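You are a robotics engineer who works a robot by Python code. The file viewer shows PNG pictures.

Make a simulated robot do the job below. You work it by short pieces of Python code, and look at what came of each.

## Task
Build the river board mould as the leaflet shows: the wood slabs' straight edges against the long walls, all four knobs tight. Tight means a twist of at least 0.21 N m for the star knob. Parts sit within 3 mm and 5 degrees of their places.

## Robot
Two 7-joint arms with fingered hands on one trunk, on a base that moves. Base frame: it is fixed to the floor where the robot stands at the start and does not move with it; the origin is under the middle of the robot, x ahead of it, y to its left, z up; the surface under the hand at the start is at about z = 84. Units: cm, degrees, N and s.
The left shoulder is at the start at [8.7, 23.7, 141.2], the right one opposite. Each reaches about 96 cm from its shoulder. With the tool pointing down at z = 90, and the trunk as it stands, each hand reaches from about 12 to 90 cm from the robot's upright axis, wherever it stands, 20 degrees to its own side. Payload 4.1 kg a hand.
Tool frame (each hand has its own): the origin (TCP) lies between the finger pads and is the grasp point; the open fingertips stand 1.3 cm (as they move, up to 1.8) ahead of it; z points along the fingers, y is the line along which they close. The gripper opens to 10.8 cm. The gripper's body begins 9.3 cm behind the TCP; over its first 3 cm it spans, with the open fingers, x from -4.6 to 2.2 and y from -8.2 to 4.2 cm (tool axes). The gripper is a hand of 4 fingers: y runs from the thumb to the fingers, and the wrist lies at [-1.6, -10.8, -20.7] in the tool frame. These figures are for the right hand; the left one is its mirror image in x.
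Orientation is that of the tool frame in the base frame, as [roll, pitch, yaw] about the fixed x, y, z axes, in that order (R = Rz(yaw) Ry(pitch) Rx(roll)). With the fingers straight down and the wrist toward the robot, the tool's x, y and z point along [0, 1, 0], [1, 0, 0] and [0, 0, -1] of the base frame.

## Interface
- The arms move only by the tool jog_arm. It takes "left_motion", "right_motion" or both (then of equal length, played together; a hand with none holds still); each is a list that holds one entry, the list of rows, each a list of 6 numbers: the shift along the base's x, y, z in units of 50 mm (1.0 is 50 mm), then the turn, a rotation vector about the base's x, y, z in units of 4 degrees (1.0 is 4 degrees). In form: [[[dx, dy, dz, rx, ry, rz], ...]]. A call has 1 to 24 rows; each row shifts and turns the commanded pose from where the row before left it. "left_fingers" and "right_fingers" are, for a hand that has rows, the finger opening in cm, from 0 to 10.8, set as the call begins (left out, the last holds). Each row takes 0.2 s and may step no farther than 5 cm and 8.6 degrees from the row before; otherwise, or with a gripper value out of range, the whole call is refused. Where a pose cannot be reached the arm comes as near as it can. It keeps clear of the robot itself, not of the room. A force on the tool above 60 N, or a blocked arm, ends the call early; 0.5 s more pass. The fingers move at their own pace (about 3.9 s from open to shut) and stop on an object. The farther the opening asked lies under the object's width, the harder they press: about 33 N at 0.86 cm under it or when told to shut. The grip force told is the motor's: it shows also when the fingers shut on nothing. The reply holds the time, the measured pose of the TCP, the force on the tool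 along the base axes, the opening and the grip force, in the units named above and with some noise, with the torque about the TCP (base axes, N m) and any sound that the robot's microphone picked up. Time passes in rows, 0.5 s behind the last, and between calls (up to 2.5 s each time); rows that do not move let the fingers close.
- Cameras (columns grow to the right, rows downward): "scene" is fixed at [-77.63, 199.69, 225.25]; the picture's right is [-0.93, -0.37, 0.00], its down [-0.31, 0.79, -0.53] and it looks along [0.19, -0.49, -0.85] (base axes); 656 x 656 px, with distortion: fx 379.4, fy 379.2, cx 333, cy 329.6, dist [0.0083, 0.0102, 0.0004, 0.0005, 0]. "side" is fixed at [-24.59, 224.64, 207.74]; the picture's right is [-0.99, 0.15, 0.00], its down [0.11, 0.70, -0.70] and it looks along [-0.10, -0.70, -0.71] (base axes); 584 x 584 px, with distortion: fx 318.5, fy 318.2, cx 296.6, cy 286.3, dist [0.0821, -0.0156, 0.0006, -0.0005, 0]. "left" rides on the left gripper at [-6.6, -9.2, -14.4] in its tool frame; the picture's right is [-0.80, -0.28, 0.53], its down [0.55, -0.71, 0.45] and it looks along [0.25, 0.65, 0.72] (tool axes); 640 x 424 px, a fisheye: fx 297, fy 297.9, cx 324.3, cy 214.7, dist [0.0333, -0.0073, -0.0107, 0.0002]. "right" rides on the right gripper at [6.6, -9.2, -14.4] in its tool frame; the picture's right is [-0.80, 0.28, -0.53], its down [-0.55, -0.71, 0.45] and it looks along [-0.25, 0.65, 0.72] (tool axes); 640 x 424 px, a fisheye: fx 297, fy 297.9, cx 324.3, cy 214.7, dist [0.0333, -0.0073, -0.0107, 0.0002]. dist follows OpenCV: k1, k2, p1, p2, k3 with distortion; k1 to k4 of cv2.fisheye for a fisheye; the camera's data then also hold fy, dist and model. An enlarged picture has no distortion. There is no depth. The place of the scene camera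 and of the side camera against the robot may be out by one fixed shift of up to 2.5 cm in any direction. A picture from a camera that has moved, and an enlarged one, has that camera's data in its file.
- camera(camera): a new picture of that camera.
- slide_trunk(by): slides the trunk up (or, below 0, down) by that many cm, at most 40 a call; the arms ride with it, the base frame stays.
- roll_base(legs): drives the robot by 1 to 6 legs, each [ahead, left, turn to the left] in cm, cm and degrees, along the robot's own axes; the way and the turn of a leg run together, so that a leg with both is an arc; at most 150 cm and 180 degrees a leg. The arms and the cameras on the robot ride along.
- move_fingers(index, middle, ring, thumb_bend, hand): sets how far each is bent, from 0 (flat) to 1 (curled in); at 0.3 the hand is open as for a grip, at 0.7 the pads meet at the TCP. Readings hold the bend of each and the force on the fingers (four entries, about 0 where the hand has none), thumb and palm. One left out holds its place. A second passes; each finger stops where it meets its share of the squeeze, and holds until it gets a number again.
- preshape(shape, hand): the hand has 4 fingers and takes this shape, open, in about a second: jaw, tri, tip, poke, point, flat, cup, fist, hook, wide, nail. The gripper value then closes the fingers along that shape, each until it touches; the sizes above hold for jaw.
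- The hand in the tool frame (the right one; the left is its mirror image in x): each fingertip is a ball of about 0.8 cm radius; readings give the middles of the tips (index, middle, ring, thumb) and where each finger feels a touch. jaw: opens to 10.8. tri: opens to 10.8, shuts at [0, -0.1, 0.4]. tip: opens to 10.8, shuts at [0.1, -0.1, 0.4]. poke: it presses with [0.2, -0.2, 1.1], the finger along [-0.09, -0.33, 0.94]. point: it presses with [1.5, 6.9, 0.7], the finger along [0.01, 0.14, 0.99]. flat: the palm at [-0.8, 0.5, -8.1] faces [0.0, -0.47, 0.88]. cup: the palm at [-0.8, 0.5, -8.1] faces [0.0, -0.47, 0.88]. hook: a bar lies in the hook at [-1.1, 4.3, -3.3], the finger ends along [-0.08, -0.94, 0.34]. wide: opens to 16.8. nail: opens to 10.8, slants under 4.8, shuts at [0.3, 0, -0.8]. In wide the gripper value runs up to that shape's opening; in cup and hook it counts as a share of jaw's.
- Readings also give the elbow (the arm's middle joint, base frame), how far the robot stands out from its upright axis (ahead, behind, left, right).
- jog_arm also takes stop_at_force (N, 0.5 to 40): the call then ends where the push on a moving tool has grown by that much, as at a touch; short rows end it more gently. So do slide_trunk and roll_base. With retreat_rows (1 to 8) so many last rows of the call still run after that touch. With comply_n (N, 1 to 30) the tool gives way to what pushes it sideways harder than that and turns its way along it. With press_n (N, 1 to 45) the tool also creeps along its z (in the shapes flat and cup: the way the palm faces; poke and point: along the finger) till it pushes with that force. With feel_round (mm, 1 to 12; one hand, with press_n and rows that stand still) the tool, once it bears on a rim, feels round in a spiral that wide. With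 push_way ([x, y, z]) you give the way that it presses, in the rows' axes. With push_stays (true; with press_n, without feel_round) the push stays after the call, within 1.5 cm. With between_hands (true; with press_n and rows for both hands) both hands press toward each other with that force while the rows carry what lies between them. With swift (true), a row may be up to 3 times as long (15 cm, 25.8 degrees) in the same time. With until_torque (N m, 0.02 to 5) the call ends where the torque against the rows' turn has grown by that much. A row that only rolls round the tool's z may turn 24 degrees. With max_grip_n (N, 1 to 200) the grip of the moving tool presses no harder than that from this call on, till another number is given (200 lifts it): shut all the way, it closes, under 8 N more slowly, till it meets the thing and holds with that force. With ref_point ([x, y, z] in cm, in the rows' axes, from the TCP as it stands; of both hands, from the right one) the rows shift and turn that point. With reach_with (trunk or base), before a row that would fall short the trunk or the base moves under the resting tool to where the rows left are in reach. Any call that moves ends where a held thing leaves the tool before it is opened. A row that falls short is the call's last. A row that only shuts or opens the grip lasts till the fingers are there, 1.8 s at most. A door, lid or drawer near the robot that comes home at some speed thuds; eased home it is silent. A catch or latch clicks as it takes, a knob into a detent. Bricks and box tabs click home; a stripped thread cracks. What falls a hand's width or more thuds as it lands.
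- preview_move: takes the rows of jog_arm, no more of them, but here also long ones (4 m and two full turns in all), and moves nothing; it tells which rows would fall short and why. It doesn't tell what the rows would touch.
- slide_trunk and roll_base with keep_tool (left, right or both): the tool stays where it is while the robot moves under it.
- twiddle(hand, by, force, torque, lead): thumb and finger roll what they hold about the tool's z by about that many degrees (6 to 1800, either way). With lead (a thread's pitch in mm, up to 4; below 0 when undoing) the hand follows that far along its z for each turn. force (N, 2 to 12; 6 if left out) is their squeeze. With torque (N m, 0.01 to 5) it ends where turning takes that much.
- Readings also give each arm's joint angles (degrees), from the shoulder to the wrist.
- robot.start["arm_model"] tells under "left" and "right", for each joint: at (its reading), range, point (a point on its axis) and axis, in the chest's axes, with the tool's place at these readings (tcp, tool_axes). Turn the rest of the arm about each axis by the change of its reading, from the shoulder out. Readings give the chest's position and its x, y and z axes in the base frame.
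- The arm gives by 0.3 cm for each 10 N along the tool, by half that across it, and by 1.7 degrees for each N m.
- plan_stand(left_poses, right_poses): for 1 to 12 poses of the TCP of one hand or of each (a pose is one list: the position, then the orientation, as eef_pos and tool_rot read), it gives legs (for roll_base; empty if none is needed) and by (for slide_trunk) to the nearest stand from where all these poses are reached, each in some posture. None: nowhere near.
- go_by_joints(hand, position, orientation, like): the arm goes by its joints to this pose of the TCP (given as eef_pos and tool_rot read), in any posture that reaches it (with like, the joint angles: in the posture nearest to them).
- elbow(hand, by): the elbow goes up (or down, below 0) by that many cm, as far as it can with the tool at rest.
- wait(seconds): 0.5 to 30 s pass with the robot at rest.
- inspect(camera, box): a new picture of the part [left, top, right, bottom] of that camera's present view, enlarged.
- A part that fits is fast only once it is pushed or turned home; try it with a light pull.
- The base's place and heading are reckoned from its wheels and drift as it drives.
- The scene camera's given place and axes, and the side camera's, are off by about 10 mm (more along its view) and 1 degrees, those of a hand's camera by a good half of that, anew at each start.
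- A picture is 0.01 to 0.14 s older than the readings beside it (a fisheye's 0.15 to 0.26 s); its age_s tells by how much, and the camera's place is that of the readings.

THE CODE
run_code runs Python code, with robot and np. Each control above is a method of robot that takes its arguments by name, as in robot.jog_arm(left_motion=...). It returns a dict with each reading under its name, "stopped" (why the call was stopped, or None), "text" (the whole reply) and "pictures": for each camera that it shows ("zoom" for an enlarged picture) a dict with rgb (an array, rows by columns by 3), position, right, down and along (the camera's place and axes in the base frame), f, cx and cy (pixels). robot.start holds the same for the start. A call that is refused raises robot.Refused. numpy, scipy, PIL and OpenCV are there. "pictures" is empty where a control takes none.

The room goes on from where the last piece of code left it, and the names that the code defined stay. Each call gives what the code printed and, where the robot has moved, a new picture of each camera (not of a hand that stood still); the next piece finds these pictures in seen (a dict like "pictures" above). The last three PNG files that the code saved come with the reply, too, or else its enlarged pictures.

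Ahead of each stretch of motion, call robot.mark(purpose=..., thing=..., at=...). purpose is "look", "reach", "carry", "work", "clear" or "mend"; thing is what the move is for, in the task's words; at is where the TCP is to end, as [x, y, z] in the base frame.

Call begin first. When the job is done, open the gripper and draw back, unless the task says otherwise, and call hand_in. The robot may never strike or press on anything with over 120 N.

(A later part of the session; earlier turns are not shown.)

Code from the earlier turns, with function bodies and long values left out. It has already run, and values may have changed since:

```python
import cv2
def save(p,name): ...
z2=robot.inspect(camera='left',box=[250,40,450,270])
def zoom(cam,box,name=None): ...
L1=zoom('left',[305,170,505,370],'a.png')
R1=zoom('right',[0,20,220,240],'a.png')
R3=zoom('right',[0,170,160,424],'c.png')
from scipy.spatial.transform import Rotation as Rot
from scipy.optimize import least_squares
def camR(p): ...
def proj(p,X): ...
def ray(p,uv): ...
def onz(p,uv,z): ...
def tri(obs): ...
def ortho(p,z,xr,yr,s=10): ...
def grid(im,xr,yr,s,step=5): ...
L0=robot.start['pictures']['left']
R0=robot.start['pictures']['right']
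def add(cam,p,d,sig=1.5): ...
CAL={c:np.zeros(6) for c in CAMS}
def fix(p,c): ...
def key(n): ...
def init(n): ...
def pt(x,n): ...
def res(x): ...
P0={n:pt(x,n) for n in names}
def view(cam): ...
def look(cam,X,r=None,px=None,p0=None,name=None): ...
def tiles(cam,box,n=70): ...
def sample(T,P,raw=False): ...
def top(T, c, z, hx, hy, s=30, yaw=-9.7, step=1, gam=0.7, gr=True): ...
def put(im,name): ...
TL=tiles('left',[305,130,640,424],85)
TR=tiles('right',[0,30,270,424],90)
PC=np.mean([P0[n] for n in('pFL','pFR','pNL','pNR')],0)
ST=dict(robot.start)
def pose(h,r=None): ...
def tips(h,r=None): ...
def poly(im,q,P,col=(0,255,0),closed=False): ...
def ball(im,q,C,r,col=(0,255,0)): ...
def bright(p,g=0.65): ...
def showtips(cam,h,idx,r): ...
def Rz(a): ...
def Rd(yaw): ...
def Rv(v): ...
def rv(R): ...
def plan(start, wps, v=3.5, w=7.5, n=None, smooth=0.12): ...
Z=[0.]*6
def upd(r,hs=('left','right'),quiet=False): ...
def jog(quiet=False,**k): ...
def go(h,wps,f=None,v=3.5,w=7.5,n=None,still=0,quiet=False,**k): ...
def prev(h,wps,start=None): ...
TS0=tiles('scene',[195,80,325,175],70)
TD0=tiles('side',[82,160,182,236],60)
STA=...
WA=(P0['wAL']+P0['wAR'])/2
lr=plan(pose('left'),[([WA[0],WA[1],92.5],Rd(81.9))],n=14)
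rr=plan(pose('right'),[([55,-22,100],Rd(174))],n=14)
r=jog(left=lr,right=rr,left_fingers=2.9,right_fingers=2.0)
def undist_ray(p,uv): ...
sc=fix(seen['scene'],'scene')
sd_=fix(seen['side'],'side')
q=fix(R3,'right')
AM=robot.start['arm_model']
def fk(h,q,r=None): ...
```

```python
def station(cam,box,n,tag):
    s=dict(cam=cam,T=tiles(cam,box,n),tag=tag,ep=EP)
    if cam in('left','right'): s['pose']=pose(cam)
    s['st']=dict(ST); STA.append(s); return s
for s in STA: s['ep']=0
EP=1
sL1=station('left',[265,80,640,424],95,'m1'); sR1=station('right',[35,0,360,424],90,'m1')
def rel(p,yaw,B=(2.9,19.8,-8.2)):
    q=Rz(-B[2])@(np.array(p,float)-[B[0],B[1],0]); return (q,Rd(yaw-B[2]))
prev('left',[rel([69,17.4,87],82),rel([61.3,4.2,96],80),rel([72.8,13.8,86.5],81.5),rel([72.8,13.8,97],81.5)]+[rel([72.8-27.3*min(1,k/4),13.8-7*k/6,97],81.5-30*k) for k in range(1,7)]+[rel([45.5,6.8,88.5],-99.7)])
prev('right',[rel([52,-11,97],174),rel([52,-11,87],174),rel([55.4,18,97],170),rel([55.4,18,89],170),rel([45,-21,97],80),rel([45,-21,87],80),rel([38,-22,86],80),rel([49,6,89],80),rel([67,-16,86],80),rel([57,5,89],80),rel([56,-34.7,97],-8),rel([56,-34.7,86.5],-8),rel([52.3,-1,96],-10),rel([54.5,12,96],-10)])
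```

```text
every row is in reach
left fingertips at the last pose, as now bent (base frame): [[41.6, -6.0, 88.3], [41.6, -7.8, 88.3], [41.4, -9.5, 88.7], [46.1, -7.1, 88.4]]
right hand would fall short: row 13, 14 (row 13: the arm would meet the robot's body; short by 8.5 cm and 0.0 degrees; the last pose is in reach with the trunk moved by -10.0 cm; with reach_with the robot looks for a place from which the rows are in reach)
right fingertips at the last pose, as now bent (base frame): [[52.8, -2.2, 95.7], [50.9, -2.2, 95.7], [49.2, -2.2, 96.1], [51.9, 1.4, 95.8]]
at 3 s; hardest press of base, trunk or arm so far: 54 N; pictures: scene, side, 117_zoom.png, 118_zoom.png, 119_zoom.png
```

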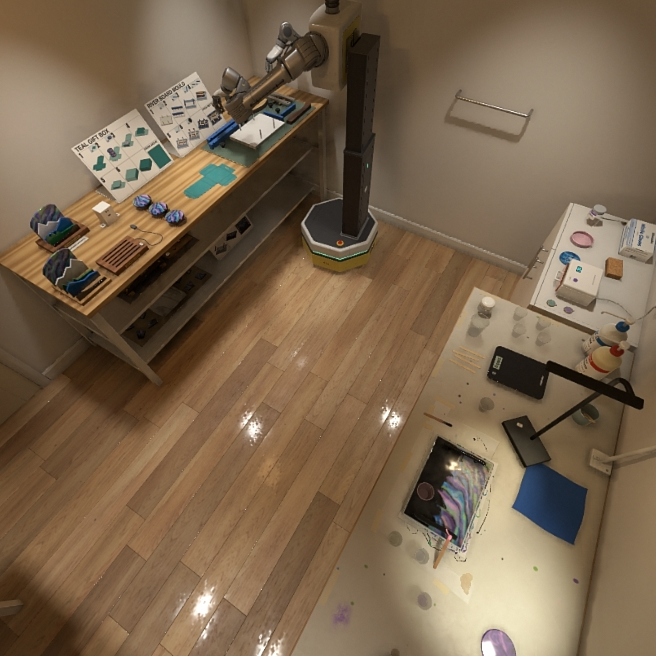

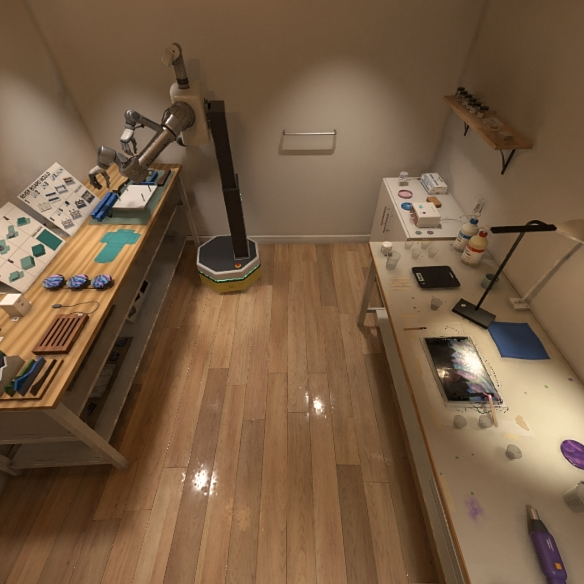

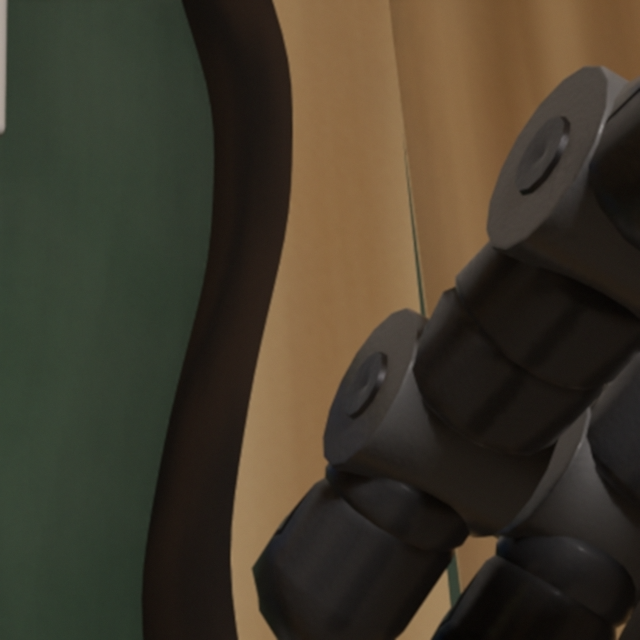

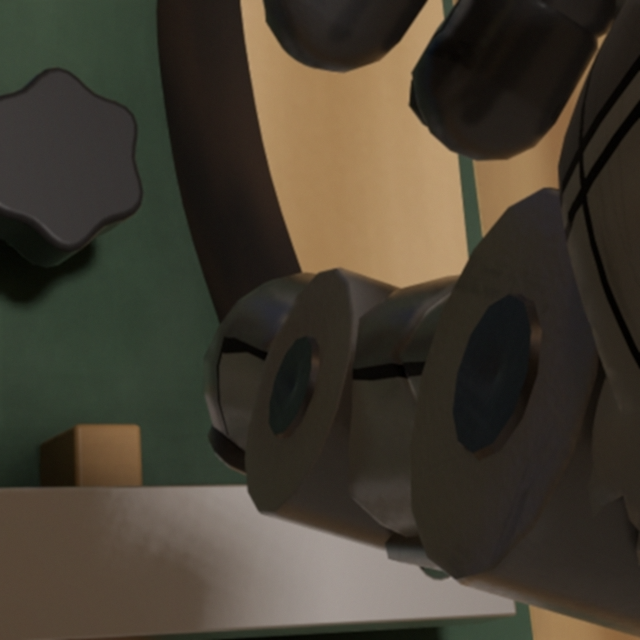

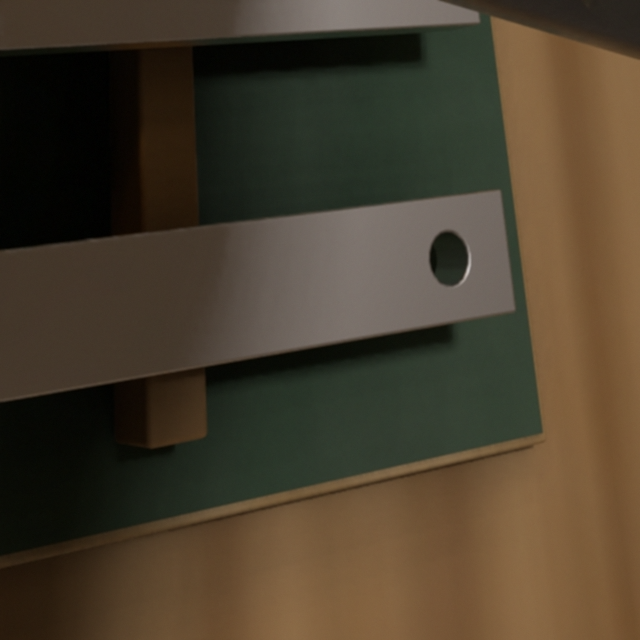

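```python
robot.mark(purpose='mend',thing='room for the right elbow, away from the side wall',at=[52.5,-15.1,102.7])
r=upd(robot.roll_base(legs=[[0.5,20,-8.2]],keep_tool='left'))
for k in('robot x, y, heading','stands out','left_elbow','right_elbow','left_joint angles','right_joint angles','chest position','chest axes'): print(k,ST[k])
EP=2
```

```text
t 7.8 stopped: None
  left [65.42, 17.07, 101.06] [-179.7, -0.5, 84.7] F [-0.1, -1.2, -0.1] T [0.02, -0.02, 0.0] open 3.03 grip 0.0 ff [0.0, 0.1, 0.1, 0.0, 0.1, 0.0]
  right [52.53, -15.15, 102.66] [180.0, -0.2, 137.6] F [-1.2, -0.3, 0.2] T [-0.03, -0.01, 0.02] open 1.94 grip 0.1 ff [0.1, 0.1, 0.0, 0.0, 0.0, 0.1]
  > hardest press of base, trunk or arm so far: 54 N
  > stops so far: 1
robot x, y, heading [2.09, 20.19, -7.7]
stands out [69.4, 28.9, 44.3, 47.5]
left_elbow [44.31, 51.89, 120.22]
right_elbow [15.77, -22.45, 108.19]
left_joint angles [47.9, 32.4, -68.6, 106.5, 19.0, -84.8, 82.7]
right_joint angles [13.5, 25.9, -0.8, 117.6, 53.7, -94.8, -28.3]
chest position [2.49, 19.72, 140.49]
chest axes [[0.99, -0.1411, -0.0038], [0.1411, 0.99, 0.0007], [0.0036, -0.0012, 1.0]]
at 8 s; hardest press of base, trunk or arm so far: 54 N; pictures: scene, right, side
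```

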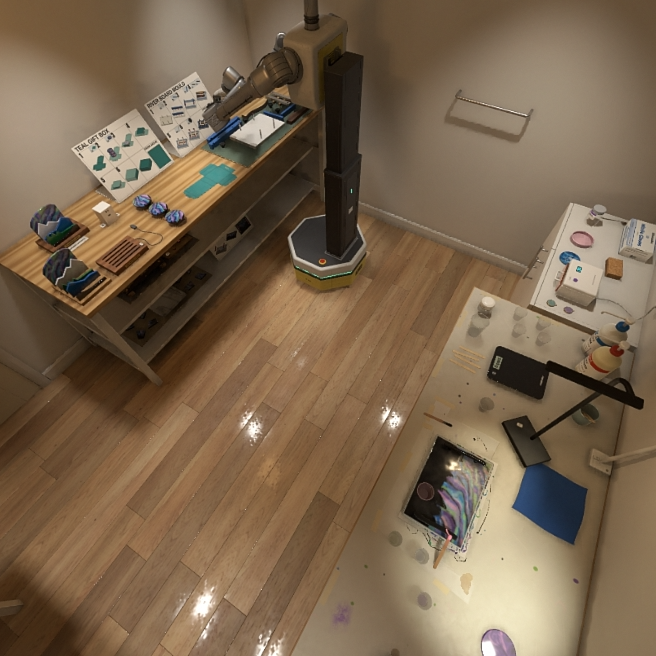

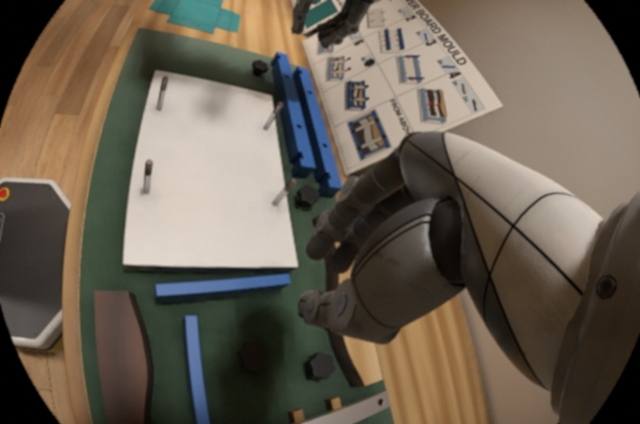

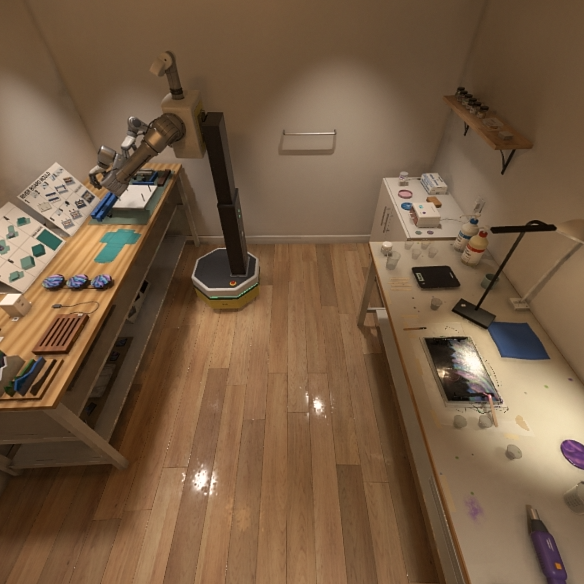

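```python
sL2=station('left',[265,80,640,424],95,'m2'); sR2=station('right',[90,0,400,424],90,'m2')
from scipy.ndimage import map_coordinates, gaussian_filter1d
SZ=dict(pw=10.,pl=15.,su=8.05,sv=6.53,sh=5.43,sr=0.4,st=0.3,ph=2.3,ww=1.2,wl=14.55,wv=6.53,wr=0.45,wh=3.4,gv=12.55,gw=0.64,gd=0.6,el=7.35,ew=0.6,eh=3.4,bl=9.6,bw=1.1,bu=8.1,br=0.5,bh=1.4)
def seg(a,b,n,rad=0,faces=None,tag='e'):
    a=np.array(a,float); b=np.array(b,float); f=((np.arange(n)+1)/(n+1))[:,None]
    t=(b-a)/np.linalg.norm(b-a); return (a+f*(b-a),np.tile(t,(n,1)),np.full(n,rad),np.tile(np.array(faces if faces is not None else [0,0,0],float),(n,1)),[tag]*n)
def circ(c,r,n,tag='c'):
    a=np.arange(n)*2*np.pi/n; z=np.zeros(n)
    return (np.array(c,float)+r*np.c_[np.cos(a),np.sin(a),z],np.c_[-np.sin(a),np.cos(a),z],z,np.zeros((n,3)),[tag]*n)
def boxe(a,b,h,na,nb,bottom=True):
    E=[]
    for s in(1,-1):
        E+=[seg([s*a,-b,0],[s*a,b,0],nb),seg([-a,s*b,0],[a,s*b,0],na)]
        if bottom: E+=[seg([s*a,-b,-h],[s*a,b,-h],nb,faces=[s,0,0],tag='b'),seg([-a,s*b,-h],[a,s*b,-h],na,faces=[0,s,0],tag='b')]
    return E
def model(kind,S):
    if kind=='plate':
        E=boxe(S['pw'],S['pl'],S['ph'],20,30,False)
        for a in(1,-1):
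            for b in(1,-1):
                c=np.array([a*S['su'],b*S['sv'],S['sh']])
                E+=[circ(c,S['st'],12,'t')]+[seg(c-[0,0,1.8],c-[0,0,.15],5,rad=s*S['sr'],tag='s') for s in(1,-1)]
    elif kind=='wall':
        E=boxe(S['ww'],S['wl'],S['wh'],5,24)
        for b in(1,-1):
            E+=[circ([0,b*S['wv'],0],S['wr'],16)]; u0=-S['ww']; u1=u0+S['gd']; v0=b*S['gv']-S['gw']; v1=b*S['gv']+S['gw']
            E+=[seg([u1,v0,0],[u1,v1,0],4,tag='g'),seg([u0,v0,0],[u1,v0,0],3,tag='g'),seg([u0,v1,0],[u1,v1,0],3,tag='g')]
    elif kind=='end':
        E=boxe(S['el'],S['ew'],S['eh'],16,5)
        for a in(1,-1):
            for b in(1,-1): E+=[seg([a*S['el'],b*S['ew'],0],[a*S['el'],b*S['ew'],-S['eh']],5,faces=[0,b,0],tag='v')]
    elif kind=='bar':
        E=boxe(S['bl'],S['bw'],S['bh'],16,5)+[circ([a*S['bu'],0,0],S['br'],16) for a in(1,-1)]
    return [np.concatenate([e[i] for e in E]) for i in range(5)]
def oR(o): return Rot.from_euler('xyz',o[3:6],degrees=True).as_matrix()
def unit(v): return v/np.linalg.norm(v,axis=-1,keepdims=True)
def nominal(s):
    if 'C0' not in s:
        s['C0']=np.mean([p['position'] for p in s['T']],0); U,_,V=np.linalg.svd(np.mean([camR(p) for p in s['T']],0)); s['R0']=U@V
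    return s['C0'],s['R0']
def measure(s,C,R,M,o,w,tags,minc=6):
    Ro=oR(o); X=M[0]@Ro.T+o[:3]; t=M[1]@Ro.T; d=unit(X-C); n=np.cross(t,d); ok=np.linalg.norm(n,axis=1)>0.2; n=unit(n)
    F=M[3]@Ro.T; ok&=((F*d).sum(1)<-0.12)|(np.abs(F).sum(1)==0); ok&=np.isin(M[4],list(tags))
    X=X+n*M[2][:,None]; Xc=(X-C)@R; nc=n@R; ok&=Xc[:,2]>2
    K=41; ss=np.linspace(-w,w,K); best=np.zeros(len(X)); prof=np.zeros((len(X),K,3))
    Q=Xc[:,None]+ss[None,:,None]*nc[:,None]; xy=Q[...,:2]/np.maximum(Q[...,2:],1e-3)
    for p in s['T']:
        uv=xy*p['f']+[p['cx'],p['cy']]; H,W=p['rgb'].shape[:2]
        k=ok&(uv.min((1,2))>2)&(uv[...,0].max(1)<W-3)&(uv[...,1].max(1)<H-3)&(p['f']>best)
        if k.any():
            if 'g' not in p: p['g']=cv2.GaussianBlur((255*(np.asarray(p['rgb'])/255.)**0.8).astype('uint8'),(0,0),0.8)
            prof[k]=cv2.remap(p['g'].astype('float32'),uv[k][...,0].astype('float32'),uv[k][...,1].astype('float32'),cv2.INTER_LINEAR); best[k]=p['f']
    g=np.linalg.norm(gaussian_filter1d(prof,1.2,axis=1,order=1),axis=2); gw=g*np.exp(-0.5*(ss/w)**2/0.5)
    j=gw.argmax(1); I=np.arange(len(X))
    for _ in range(3):
        j=np.clip(j,1,K-2); j=j+(g[I,j+1]>g[I,j]).astype(int)-(g[I,j-1]>g[I,j]).astype(int)
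    ok&=(best>0)&(j>2)&(j<K-3); j=np.clip(j,1,K-2)
    con=np.linalg.norm(prof[I,np.clip(j+6,0,K-1)]-prof[I,np.clip(j-6,0,K-1)],axis=1); ok&=con>minc
    a,b,c=g[I,j-1],g[I,j],g[I,j+1]; off=ss[j]+np.clip((a-c)/(2*(a-2*b+c)-1e-9),-1,1)*(ss[1]-ss[0])
    return I[ok],unit(Xc+off[:,None]*nc)[ok]
def eres(C,R,M,o,idx,rays):
    Ro=oR(o); X=M[0][idx]@Ro.T+o[:3]; t=M[1][idx]@Ro.T; d=rays@R.T; n=unit(np.cross(t,d))
    return ((X-C)*n).sum(1)+M[2][idx]
def mid(a,b,z,off=0):
    d=P0[a]-P0[b]; return np.r_[((P0[a]+P0[b])/2)[:2],z,0,0,np.degrees(np.arctan2(d[1],d[0]))+off]
def frm(c,u,v,yaw=-9.7): return np.r_[c[:2],0][:2]+(Rz(yaw)@[u,v,0])[:2]
def lift(xy,z0,z1,C): return C[:2]+(xy-C[:2])*(C[2]-z1)/(C[2]-z0)
CR=fix(TR[0],'right')['position']
OB=dict(plate=('plate',np.r_[PC,0,0,-9.7]),A=('wall',mid('wAL','wAR',87.47,-90)),B=('wall',mid('wBL','wBR',87.47,-90)),b1=('bar',mid('h1F','h1N',86.93)),b2=('bar',mid('h2F','h2N',86.93)),
  E1=('end',np.r_[lift(frm([51,-23],-1.78,11.65),86.9,87.47,CR),87.47,0,0,-9.7+3.9]),E2=('end',np.r_[lift(frm([51,-23],-6.1,1.08),86.9,87.47,CR),87.47,0,0,-9.7-91.5]))
def campose(s,cal=None):
    C,R=nominal(s); c=CAL[s['cam']] if cal is None else cal
    return C+R@c[:3],R@Rv(c[3:6])
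def resect(s,objs,ws=(1.0,0.6,0.3,0.15,0.12)):
    C,R=s.get('CR') or campose(s)
    for w in ws:
        ms=[(k,model(OB[k][0],SZ)) for k in objs]; ms=[(M,OB[k][1])+measure(s,C,R,M,OB[k][1],w,'e' if w>0.35 else 'ecgst',12) for k,M in ms]
        f=lambda x:np.concatenate([eres(C+x[:3],Rv(x[3:])@R,*m) for m in ms]+[x*0.02])
        o=least_squares(f,np.zeros(6),loss='cauchy',f_scale=w/5); C=C+o.x[:3]; R=Rv(o.x[3:])@R
    s['CR']=(C,R); C0,R0_=campose(s)
    print(s['cam'],s['tag'],'n',len(o.fun),'med',np.median(np.abs(o.fun)).round(3),'dC',C-C0,'dR',rv(R@R0_.T))
for s in STA:
    s['objs']=list(OB); resect(s,s['objs'],(1.0,0.6,0.3,0.15,0.12) if s['cam'] in('left','right') else (0.4,0.3))
put(np.zeros((8,8,3),'uint8'),'a.png')
```

```text
left start n 492 med 0.016 dC [-0.126  0.09  -0.025] dR [-0.082 -0.137 -0.11 ]
right start n 497 med 0.018 dC [-0.031 -0.064 -0.111] dR [ 0.136 -0.086  0.037]
scene start n 637 med 0.023 dC [-1.212 -0.671  0.291] dR [ 0.085 -0.056  0.269]
side start n 591 med 0.025 dC [-1.675  0.224  0.319] dR [ 0.059 -0.2    0.231]
left m1 n 319 med 0.014 dC [-0.128 -0.514  0.102] dR [ 0.388 -0.21  -0.131]
right m1 n 598 med 0.016 dC [-0.027 -0.622 -0.276] dR [ 0.267  0.217 -0.173]
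left m2 n 316 med 0.013 dC [-0.131 -0.064 -0.056] dR [-0.008 -0.099 -0.096]
right m2 n 514 med 0.017 dC [-0.214  0.001 -0.257] dR [ 0.076  0.087 -0.049]
at 8 s; hardest press of base, trunk or arm so far: 54 N; pictures: a.png
```

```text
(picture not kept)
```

```python
import time
EPO={0:np.zeros(6),1:np.zeros(6),2:np.zeros(6)}
EPS={0:[.5,.5,.03,.05,.05,.5],1:[.5,.8,.3,.4,.3,.5],2:[1e-3]*6}
EPC=np.array([55.,0,110])
def predpose(s,cal,e):
    C,R=campose(s,cal); Q=Rv(e[3:]); return Q@(C-EPC)+EPC+e[:3],Q@R
OZ={'plate':'ph','wall':'wh','end':'eh'}
G=dict(zm=84.1,zb=86.93)
def bundle(stas,w=0.12,free=None,sp=0.04,sr=0.06):
    free=free or list(SZ); objs=sorted({k for s in stas for k in s['objs']}); Ms={k:model(k,SZ) for k in('plate','wall','end','bar')}
    ms=[[(k,)+measure(s,*s['CR'],Ms[OB[k][0]],OB[k][1],w if s['cam'] in('left','right') else 0.3,'ecgstvb' if s['cam'] in('left','right') else 'ebsv',8) for k in s['objs']] for s in stas]
    ns=len(stas); i1=6*ns; i2=i1+12; i3=i2+6*len(EPO); i4=i3+3*len(objs); eps=list(EPO)
    x0=np.concatenate([np.zeros(i1),CAL['left'],CAL['right']]+[EPO[e] for e in eps]+[OB[k][1][[0,1,5]] for k in objs]+[[SZ[k] for k in free],[G['zm'],G['zb']]])
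    def unpack(x):
        S=dict(SZ); S.update(zip(free,x[i4:-2])); O={}
        for j,k in enumerate(objs):
            kind=OB[k][0]; z=x[-1] if kind=='bar' else x[-2]+S[OZ[kind]]
            if k.endswith('p'): z+=S['ph']
            a=x[i3+3*j:i3+3*j+3]; O[k]=np.array([a[0],a[1],z,0,0,a[2]])
        return S,O,[(s['CR'][0]+x[6*i:6*i+3],Rv(x[6*i+3:6*i+6])@s['CR'][1]) for i,s in enumerate(stas)]
    def dev(x,s,C,R):
        j=i1+(6 if s['cam']=='right' else 0); e=i2+6*eps.index(s['ep']); C0,R0_=predpose(s,x[j:j+6],x[e:e+6]); return C-C0,rv(R@R0_.T)
    cache={}
    def f(x):
        S,O,CRs=unpack(x); kk=tuple(S.values())
        if kk not in cache: cache[kk]={k:model(k,S) for k in Ms}
        M=cache[kk]; r=[x[i1:i2]/np.array([.4,.4,.6,.4,.4,.4]*2),x[i2:i3]/np.concatenate([EPS[e] for e in eps]),(x[i4:]-x0[i4:])/0.5]
        for s,(C,R),m in zip(stas,CRs,ms):
            hand=s['cam'] in('left','right')
            for k,idx,rays in m:
                e=eres(C,R,M[OB[k][0]],O[k],idx,rays); c=0.025 if hand else 0.05
                r.append(np.sign(e)*np.sqrt(np.log1p((e/c)**2))*0.7)
            if hand: a,b=dev(x,s,C,R); r+=[a/sp,b/sr]
        return np.concatenate(r)
    o=least_squares(f,x0,x_scale='jac',max_nfev=15); x=o.x; sd=np.sqrt(np.diag(np.linalg.pinv(o.jac.T@o.jac)))
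    S,O,CRs=unpack(x); SZ.update(S); G.update(zm=x[-2],zb=x[-1])
    for k in objs: OB[k]=(OB[k][0],O[k])
    CAL['left']=x[i1:i1+6].copy(); CAL['right']=x[i1+6:i2].copy()
    for j,e in enumerate(eps): EPO[e]=x[i2+6*j:i2+6*j+6].copy()
    out=[]
    for s,cr in zip(stas,CRs):
        s['CR']=cr
        if s['cam'] in('left','right'): out.append((s['cam'],s['tag'],*dev(x,s,*cr)))
        else: C0,R0_=nominal(s); CAL[s['cam']]=np.r_[R0_.T@(cr[0]-C0),rv(R0_.T@cr[1])]
    def report():
        for l in out: print(*l)
        print('left',CAL['left'],sd[i1:i1+6]); print('right',CAL['right'],sd[i1+6:i2]); print(EPO)
        print({k:round(float(v),3) for k,v in SZ.items()},G,sd[-2:])
        for j,k in enumerate(objs): print(k,OB[k][1],sd[i3+3*j:i3+3*j+3])
    return report
t0=time.time()
bundle(STA); rep=bundle(STA); rep(); print(time.time()-t0)
for s in STA:
    if 'pose' in s:
        t,R=s['pose']; print(s['tag'],R.T@(s['C0']-t),np.std([p['position'] for p in s['T']],0))
```

```text
left start [ 0.002  0.001 -0.035] [-0.005  0.033 -0.046]
right start [-0.001 -0.001 -0.013] [-0.014 -0.039  0.05 ]
left m1 [-0.016  0.012  0.018] [ 0.026 -0.019  0.024]
right m1 [ 0.016 -0.013 -0.016] [-0.047  0.022 -0.057]
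left m2 [ 0.012 -0.017  0.017] [-0.031 -0.013  0.021]
right m2 [-0.013  0.018  0.028] [0.025 0.02  0.002]
left [ 0.361 -0.093 -0.469  0.054  0.268 -0.175] [0.2   0.18  0.214 0.119 0.103 0.153]
right [-0.038 -0.006  0.448 -0.291 -0.322  0.359] [0.146 0.137 0.189 0.117 0.102 0.153]
{0: array([ 0.116,  0.127, -0.027, -0.011, -0.012,  0.07 ]), 1: array([ 0.042, -0.437,  0.09 ,  0.332, -0.088, -0.042]), 2: array([-0.,  0.,  0., -0.,  0., -0.])}
{'pw': 9.922, 'pl': 14.906, 'su': 7.952, 'sv': 6.461, 'sh': 5.592, 'sr': 0.392, 'st': 0.305, 'ph': 2.059, 'ww': 1.199, 'wl': 14.413, 'wv': 6.466, 'wr': 0.434, 'wh': 3.128, 'gv': 12.434, 'gw': 0.638, 'gd': 0.6, 'el': 7.273, 'ew': 0.584, 'eh': 3.116, 'bl': 9.423, 'bw': 1.079, 'bu': 7.96, 'br': 0.478, 'bh': 1.162} {'zm': np.float64(84.56199790012613), 'zb': np.float64(87.27533389898306)} [0.253 0.251]
A [68.98  16.986 87.69   0.     0.    -8.187] [0.196 0.194 0.215]
B [72.726 13.379 87.69   0.     0.    -8.603] [0.191 0.194 0.215]
E1 [ 51.188 -11.611  87.678   0.      0.     -5.782] [0.101 0.108 0.219]
E2 [  45.338  -20.995   87.678    0.       0.    -101.268] [0.083 0.093 0.221]
b1 [ 56.893 -29.188  87.275   0.      0.     -8.247] [0.097 0.106 0.217]
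b2 [ 56.121 -34.507  87.275   0.      0.     -8.268] [0.101 0.107 0.218]
plate [53.419  5.338 86.621  0.     0.    -9.85 ] [0.145 0.141 0.215]
16.86557912826538
start [ -6.325  -9.19  -14.431] [0. 0. 0.]
start [  6.795  -9.325 -14.446] [0. 0. 0.]
m1 [ -6.505  -9.4   -14.485] [0. 0. 0.]
m1 [  6.714  -9.144 -14.391] [0. 0. 0.]
m2 [ -6.477  -9.336 -14.478] [0. 0. 0.]
m2 [  6.472  -9.236 -14.377] [0. 0. 0.]
at 8 s; hardest press of base, trunk or arm so far: 54 N; pictures: none, as the robot has not moved
```

```python
Mx=np.diag([-1.,1,1])
Rl=Rd(90).T@camR(L0); Rr=Rd(90).T@camR(R0)
U_,_,V_=np.linalg.svd((Rr+Mx@Rl@Mx)/2); RM={'right':U_@V_}; RM['left']=Mx@RM['right']@Mx
TM={'right':np.array([6.56,-9.24,-14.43]),'left':np.array([-6.56,-9.24,-14.43])}
rpose=pose
def cam2tool(h,C,Rc): R=Rc@RM[h].T; return C-R@TM[h],R
def pose(h,r=None):
    if r is not None: return rpose(h,r)
    p=view(h); U,_,V=np.linalg.svd(camR(p)); return cam2tool(h,p['position'],U@V)
def eul(R): return Rot.from_matrix(R).as_euler('xyz',degrees=True)
def show(h): t,R=pose(h); print(h,'pose',t,eul(R))
A=OB['A'][1]
robot.mark(purpose='reach',thing='first long wall',at=[float(A[0]),float(A[1]),87.2])
go('left',[([A[0]-0.1,A[1],90.5],Rd(90+A[5]))],still=1); show('left')
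sL3=station('left',[265,110,640,424],95,'hA'); sL3['objs']=['plate','A','B']
p=zoom('left',[275,195,365,340]); pl=p; im=bright(p)
for C in tips('left'): ball(im,fix(p,'left'),C,0.8)
put(im,'a.png')
im,pr=showtips('right','left',[0,1,3],5); put(im,'b.png')
a,ps=showtips('side','left',[0,1,3],10); b,pc=showtips('scene','left',[0,1,3],10); put(np.hstack([a,b]),'c.png')
```

```text
t 10.0 stopped: None
  left [68.69, 16.91, 90.48] [180.0, -0.1, 82.2] F [0.0, -0.5, -0.2] T [-0.02, -0.05, 0.01] open 3.03 grip 0.0 ff [0.1, 0.1, 0.0, 0.0, 0.0, 0.0]
  > left joints allow a turn about the tool's z of: [60.0, -100.0]
  > hardest press of base, trunk or arm so far: 54 N
  > stops so far: 1
left pose [68.792 16.918 90.563] [179.933  -0.108  82.019]
at 10 s; hardest press of base, trunk or arm so far: 54 N; pictures: scene, left, side, a.png, b.png, c.png
```

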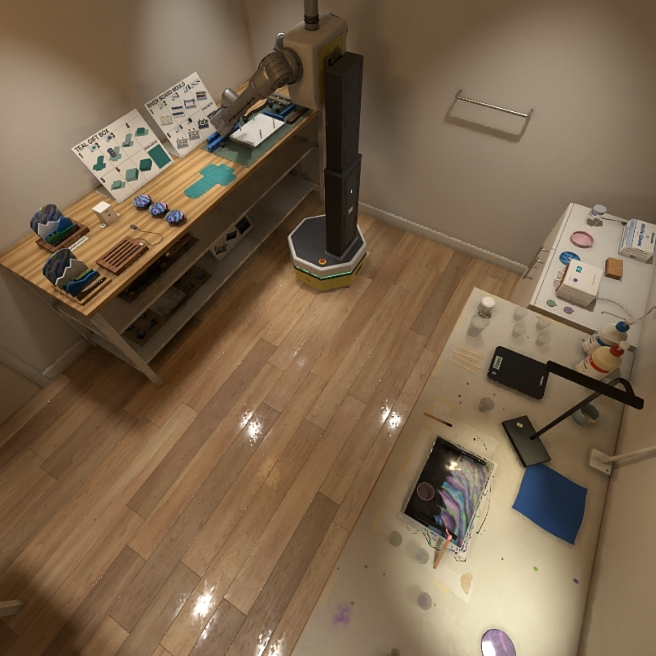

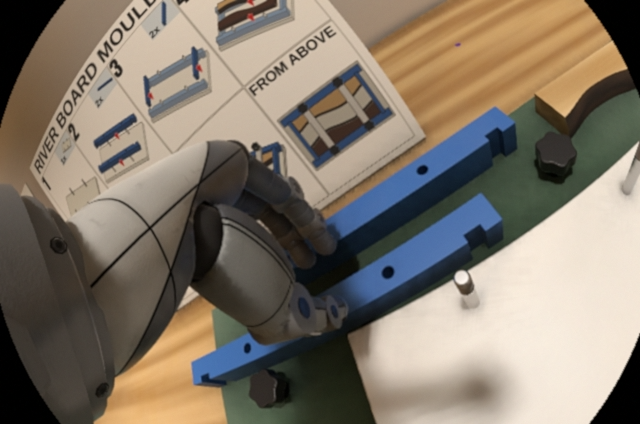

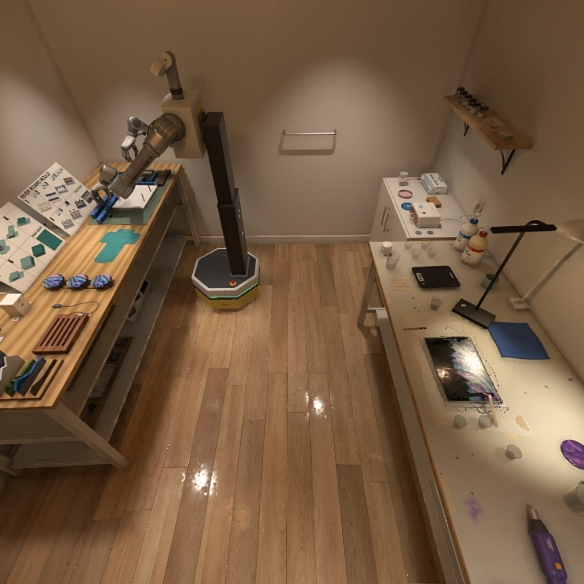

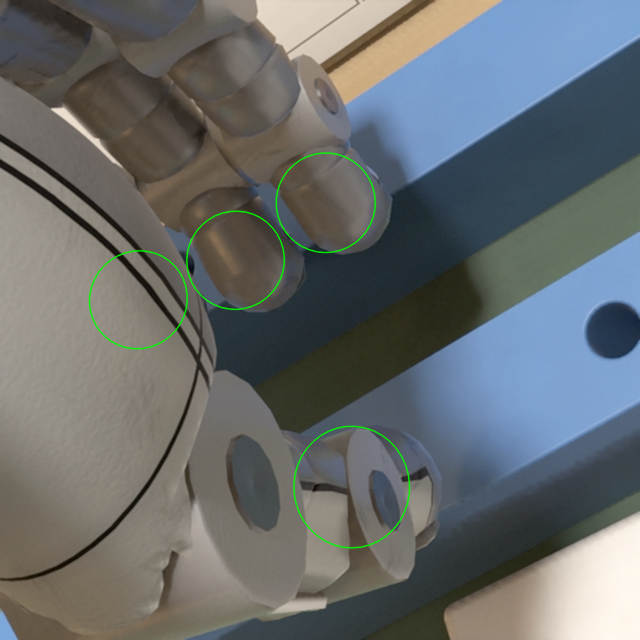

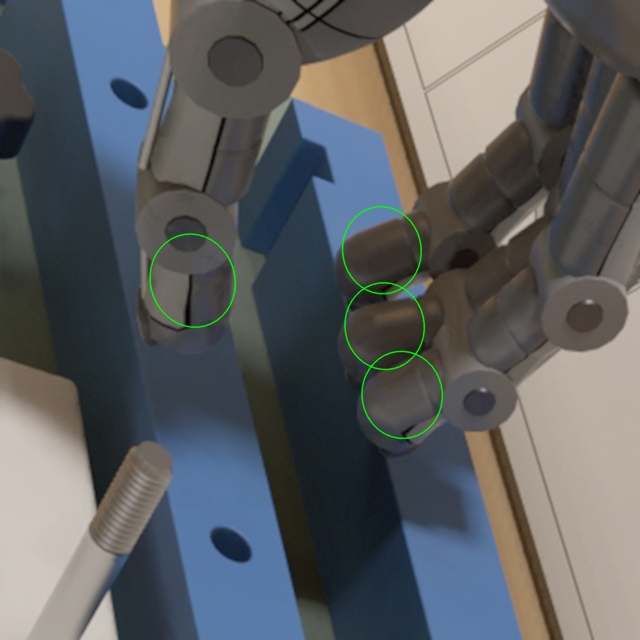

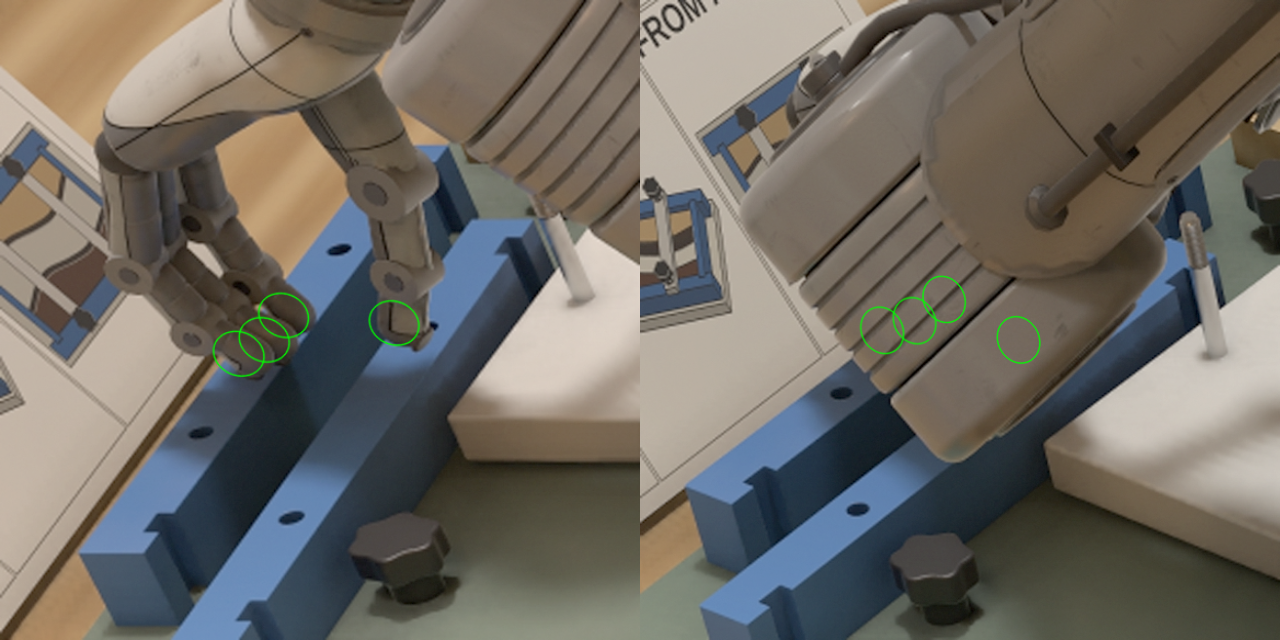

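```python
resect(sL3,sL3['objs'],(0.4,0.25,0.12)); bundle(STA); rep=bundle(STA); rep()
t,R=pose('left'); ql=fix(pl,'left'); qr=fix(pr,'right')
for n,a,b in[('index dip pin',(324,95),(479,402)),('thumb dip pin',(384,502),(186,233)),('thumb mid pin',(253,481),(236,62)),('index ball',(346,208),(398,412)),('thumb nail',(432,535),(143,330)),('thumb end ball',(395,480),(186,308))]:
    X,e=tri([(ql,a),(qr,b)]); print(n,X,R.T@(X-t),e)
print(ST['left_fingertips'])
# leaflet plane
X1,_=tri([(fix(L1,'left'),(382,96)),(fix(R1,'right'),(308,416))]); X2,_=tri([(fix(z2['pictures']['zoom'],'left'),(331,44)),(fix(R1,'right'),(405,165))]); print('leaflet right edge',X1,X2)
print(onz(fix(L1,'left'),(0,277),X1[2]))
B=OB['B'][1]
r=prev('left',[([B[0],B[1],87],Rd(81.4)),([B[0],B[1],97.5],Rd(81.4))]+[([72.8-27.3*min(1,k/4),13.4-7*k/6,97.5],Rd(81.5-30*k)) for k in range(1,7)]+[([45.5,6.8,89],Rd(-99.8))])
```

```text
left hA n 163 med 0.005 dC [ 0.024 -0.028 -0.057] dR [ 0.    -0.061  0.075]
left start [ 0.002  0.001 -0.046] [-0.002  0.042 -0.051]
right start [-0.002  0.    -0.011] [-0.01  -0.029  0.056]
left m1 [-0.02   0.008  0.023] [ 0.02  -0.009  0.015]
right m1 [ 0.021 -0.01  -0.021] [-0.048  0.014 -0.054]
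left m2 [-0.002 -0.004  0.037] [-0.023  0.002  0.004]
right m2 [-0.016  0.015  0.031] [ 0.031  0.017 -0.008]
left hA [ 0.018 -0.01  -0.013] [-0.007 -0.033  0.032]
left [ 0.388 -0.156 -0.546  0.081  0.258 -0.179] [0.176 0.178 0.211 0.115 0.1   0.149]
right [-0.007 -0.058  0.387 -0.31  -0.312  0.371] [0.145 0.135 0.188 0.114 0.099 0.149]
{0: array([ 0.102,  0.148, -0.032, -0.01 , -0.001,  0.054]), 1: array([ 0.032, -0.414,  0.102,  0.338, -0.076, -0.057]), 2: array([-0.,  0.,  0., -0., -0.,  0.])}
{'pw': 9.9, 'pl': 14.873, 'su': 7.934, 'sv': 6.447, 'sh': 5.581, 'sr': 0.392, 'st': 0.303, 'ph': 2.051, 'ww': 1.198, 'wl': 14.38, 'wv': 6.451, 'wr': 0.433, 'wh': 3.116, 'gv': 12.405, 'gw': 0.637, 'gd': 0.599, 'el': 7.259, 'ew': 0.582, 'eh': 3.106, 'bl': 9.401, 'bw': 1.077, 'bu': 7.942, 'br': 0.477, 'bh': 1.158} {'zm': np.float64(84.72473320745227), 'zb': np.float64(87.42801518608621)} [0.248 0.247]
A [68.925 16.906 87.841  0.     0.    -8.216] [0.187 0.169 0.208]
B [72.661 13.304 87.841  0.     0.    -8.628] [0.179 0.172 0.208]
E1 [ 51.157 -11.616  87.83    0.      0.     -5.82 ] [0.098 0.102 0.212]
E2 [  45.314  -20.977   87.83     0.       0.    -101.296] [0.081 0.09  0.214]
b1 [ 56.839 -29.157  87.428   0.      0.     -8.28 ] [0.087 0.102 0.21 ]
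b2 [ 56.064 -34.465  87.428   0.      0.     -8.302] [0.09  0.101 0.21 ]
plate [53.393  5.291 86.776  0.     0.    -9.88 ] [0.142 0.124 0.207]
index dip pin [71.402 14.498 91.298] [-2.033  2.922 -0.736] [0.009 0.009]
thumb dip pin [65.03  16.282 92.029] [-1.15  -3.635 -1.473] [0.026 0.026]
thumb mid pin [64.182 16.    95.588] [-1.54  -4.431 -5.033] [0.009 0.009]
index ball [70.653 15.505 89.822] [-1.142  2.038  0.742] [0.059 0.059]
thumb nail [65.588 16.893 89.331] [-0.472 -3.17   1.227] [0.041 0.041]
thumb end ball [66.12  16.73  90.146] [-0.558 -2.62   0.413] [0.001 0.001]
[[-0.84, 2.23, 0.51], [0.98, 2.21, 0.44], [2.68, 2.29, -0.01], [0.15, -2.32, 0.29]]
leaflet right edge [76.944  3.218 84.667] [ 91.638   1.171 110.33 ]
[81.077 33.432 84.667]
every row is in reach
left fingertips at the last pose, as now bent (base frame): [[43.4, 8.0, 88.6], [43.1, 6.2, 88.6], [42.7, 4.6, 89.0], [47.7, 6.3, 88.7]]
at 10 s; hardest press of base, trunk or arm so far: 54 N; pictures: scene, side
```

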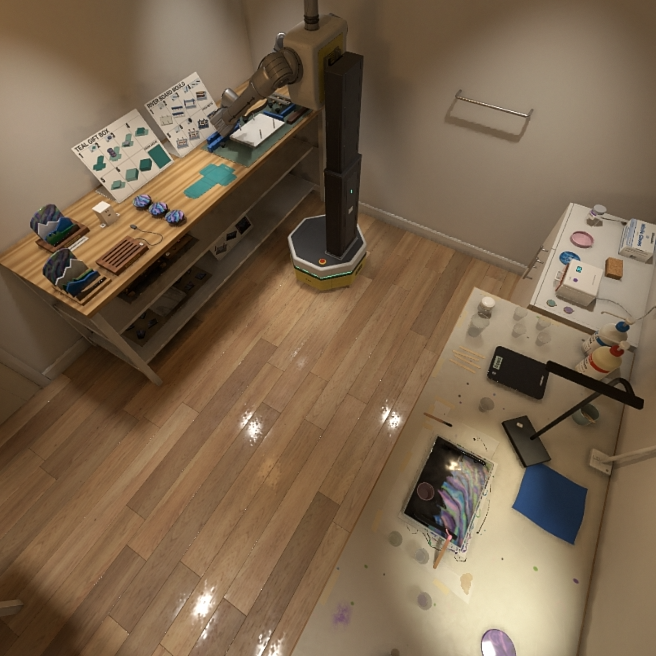

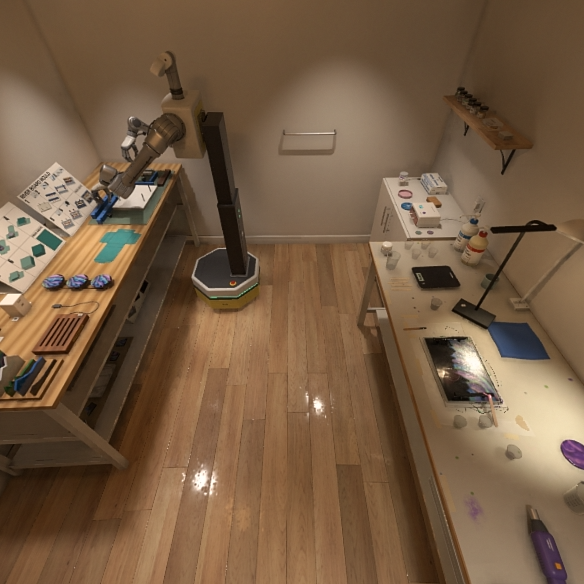

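```python
A=OB['A'][1].copy(); nA=Rz(A[5])[:,0]
def atA(s,z): return np.r_[(A[:3]+s*nA)[:2],z]
robot.mark(purpose='reach',thing='first long wall',at=atA(0.1,87.4).tolist())
go('left',[(atA(0.02,89.5),Rd(90+A[5])),(atA(0.02,88.4),Rd(90+A[5]))],v=0.5,stop_at_force=3,still=2); show('left')
def both(h='left',r=5):
    p=zoom(h,[275,195,365,340] if h=='left' else [285,195,375,340]); im=bright(p)
    o='right' if h=='left' else 'left'; T=tips(h)[[0,1,3]].mean(0)
    ims=[im]
    for c,rr in((o,r),('side',8)):
        p=look(c,T,rr)
        if p is not None: ims.append(cv2.resize(bright(p),(640,640)))
    put(np.hstack(ims),'a.png')
both()
```

```text
t 11.9 stopped: stopped in row 7 (left hand): the force on the tool changed by as much as was asked; the commanded pose now lies on the row's line, as far along as the tool got
  left [69.02, 16.72, 88.86] [-180.0, -0.1, 81.6] F [0.2, -0.5, 1.6] T [0.03, 0.06, -0.01] open 2.92 grip 0.1 ff [0.0, 0.0, 0.1, 0.0, 2.3, 0.0]
  > left_touch: [-, -, -, [0.15, -2.08, 0.95]]
  > left joints allow a turn about the tool's z of: [60.0, -100.0]
  > hardest press of base, trunk or arm so far: 54 N
  > stops so far: 1
  > stopped in row 7 (left hand): the force on the tool changed by as much as was asked; the commanded pose now lies on the row's line, as far along as the tool got
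left pose [69.114 16.728 89.01 ] [-179.934   -0.089   81.508]
at 12 s; hardest press of base, trunk or arm so far: 54 N; pictures: scene, left, side, a.png
```

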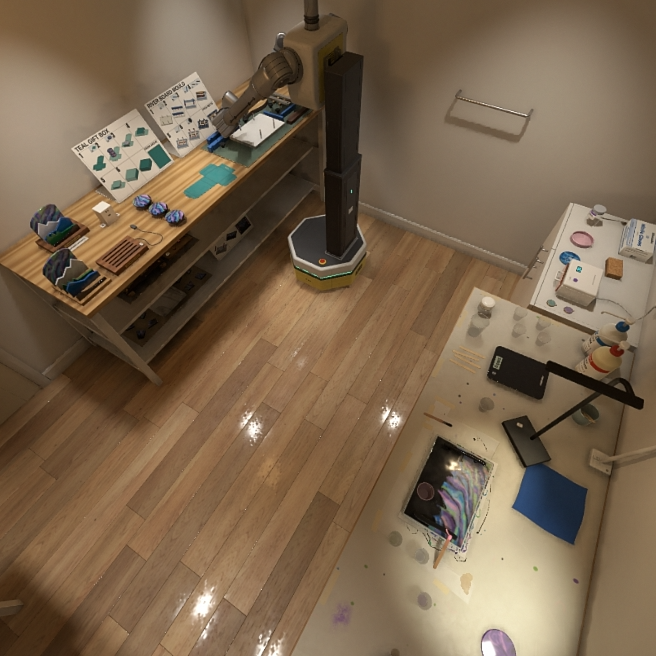

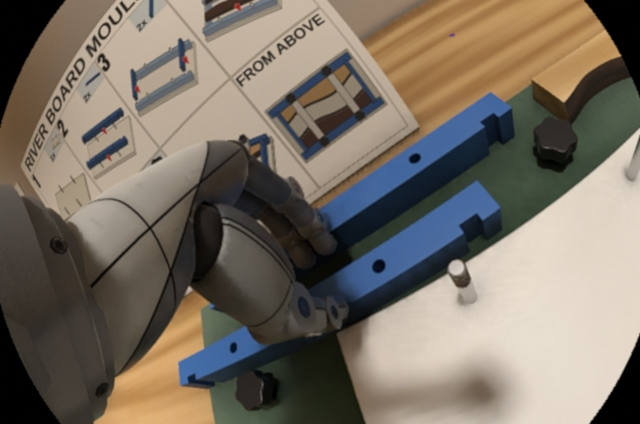

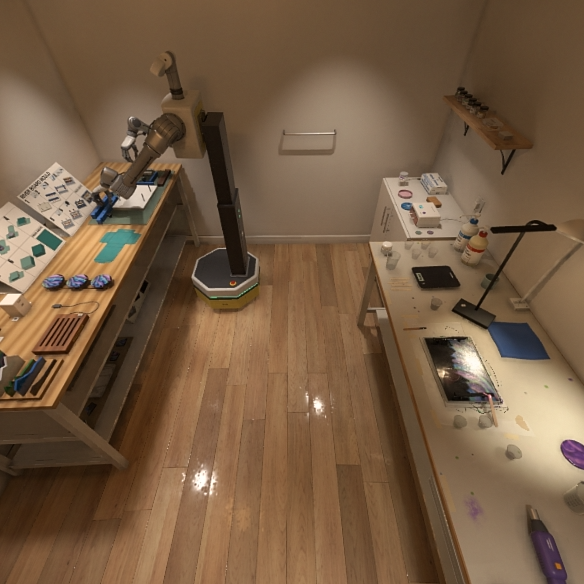

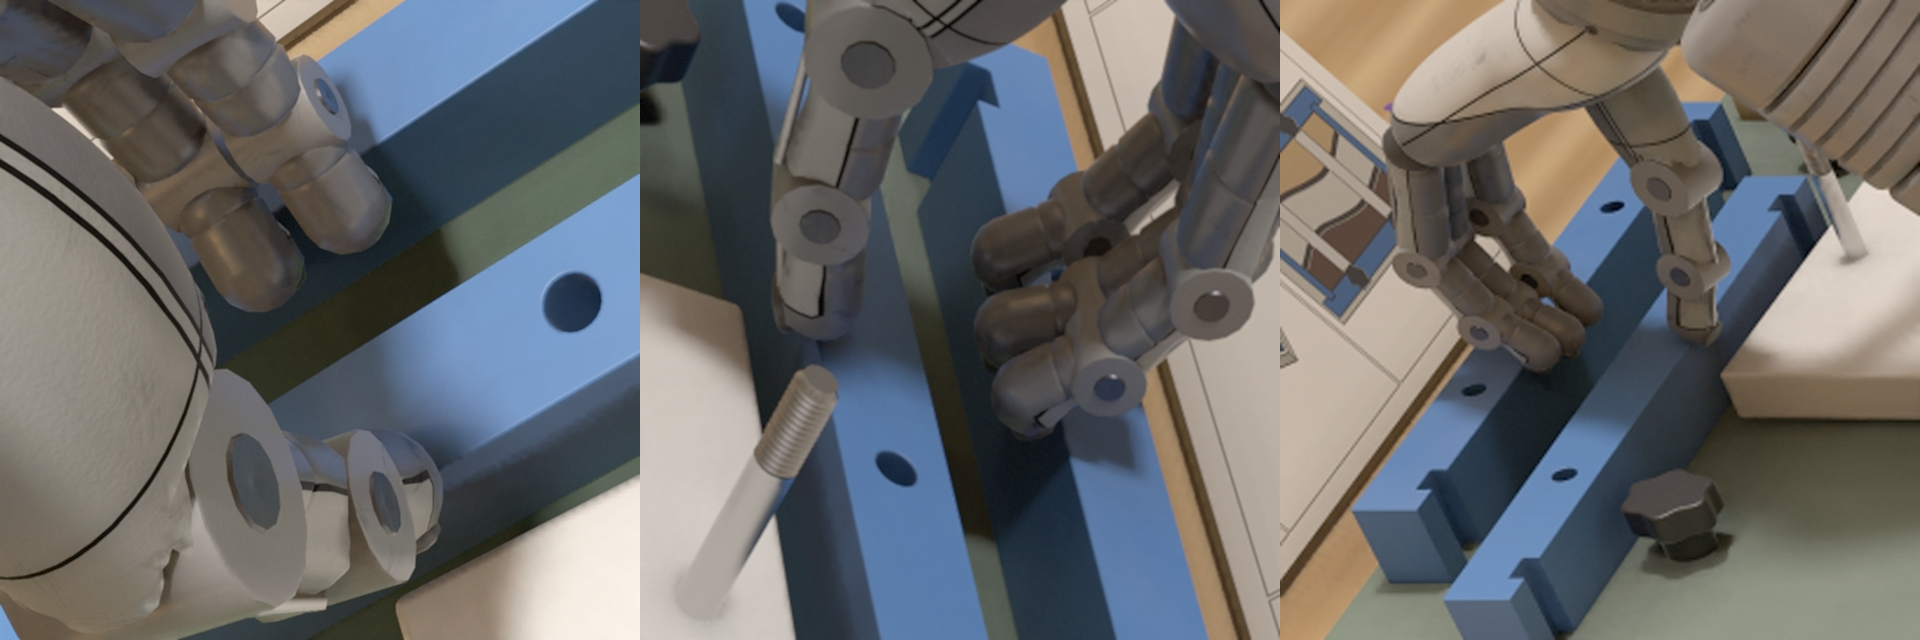

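```python
def overlay(p,objs,q=None,hands=()):
    im=bright(p); q=q or fix(p,p['cam'])
    for k in objs:
        kind,o=OB[k] if isinstance(k,str) else k; M=model(kind,SZ); m=np.isin(M[4],list('ecgt'))
        for uv in proj(q,M[0][m]@oR(o).T+o[:3]):
            if abs(uv).max()<3000: cv2.circle(im,tuple(int(a) for a in np.round(uv*16)),24,(255,0,0),-1,cv2.LINE_AA,4)
    for h in hands:
        for C in tips(h): ball(im,q,C,0.8)
    return cv2.resize(im,(640,640))
T=tips('left')[[0,1,3]].mean(0)
ps_=[look(c,T,r) for c,r in(('left',6),('right',6),('side',9))]
put(np.hstack([overlay(p,['A','B','plate'],hands=['left']) for p in ps_]),'a.png')
pr['cam']='right'; put(overlay(pr,['A','B','plate']),'b.png')
print(pr['position'],ps_[1]['position'],sR2['C0'],pr['rgb'].shape,qr['position'],onz(qr,(186,308),87.84)); print(ST['left_fingertips'],ST['chest position'])
```

```text
[ 41.56 -17.65 117.06] [ 41.57 -17.65 117.06] [ 41.56 -17.64 117.06] (640, 640, 3) [ 41.799 -17.475 116.804] [68.226 19.689 87.84 ]
[[-0.84, 2.23, 0.51], [0.98, 2.21, 0.44], [2.68, 2.29, -0.01], [0.15, -2.32, 0.29]] [2.47, 19.71, 140.46]
at 12 s; hardest press of base, trunk or arm so far: 54 N; pictures: a.png, b.png
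```

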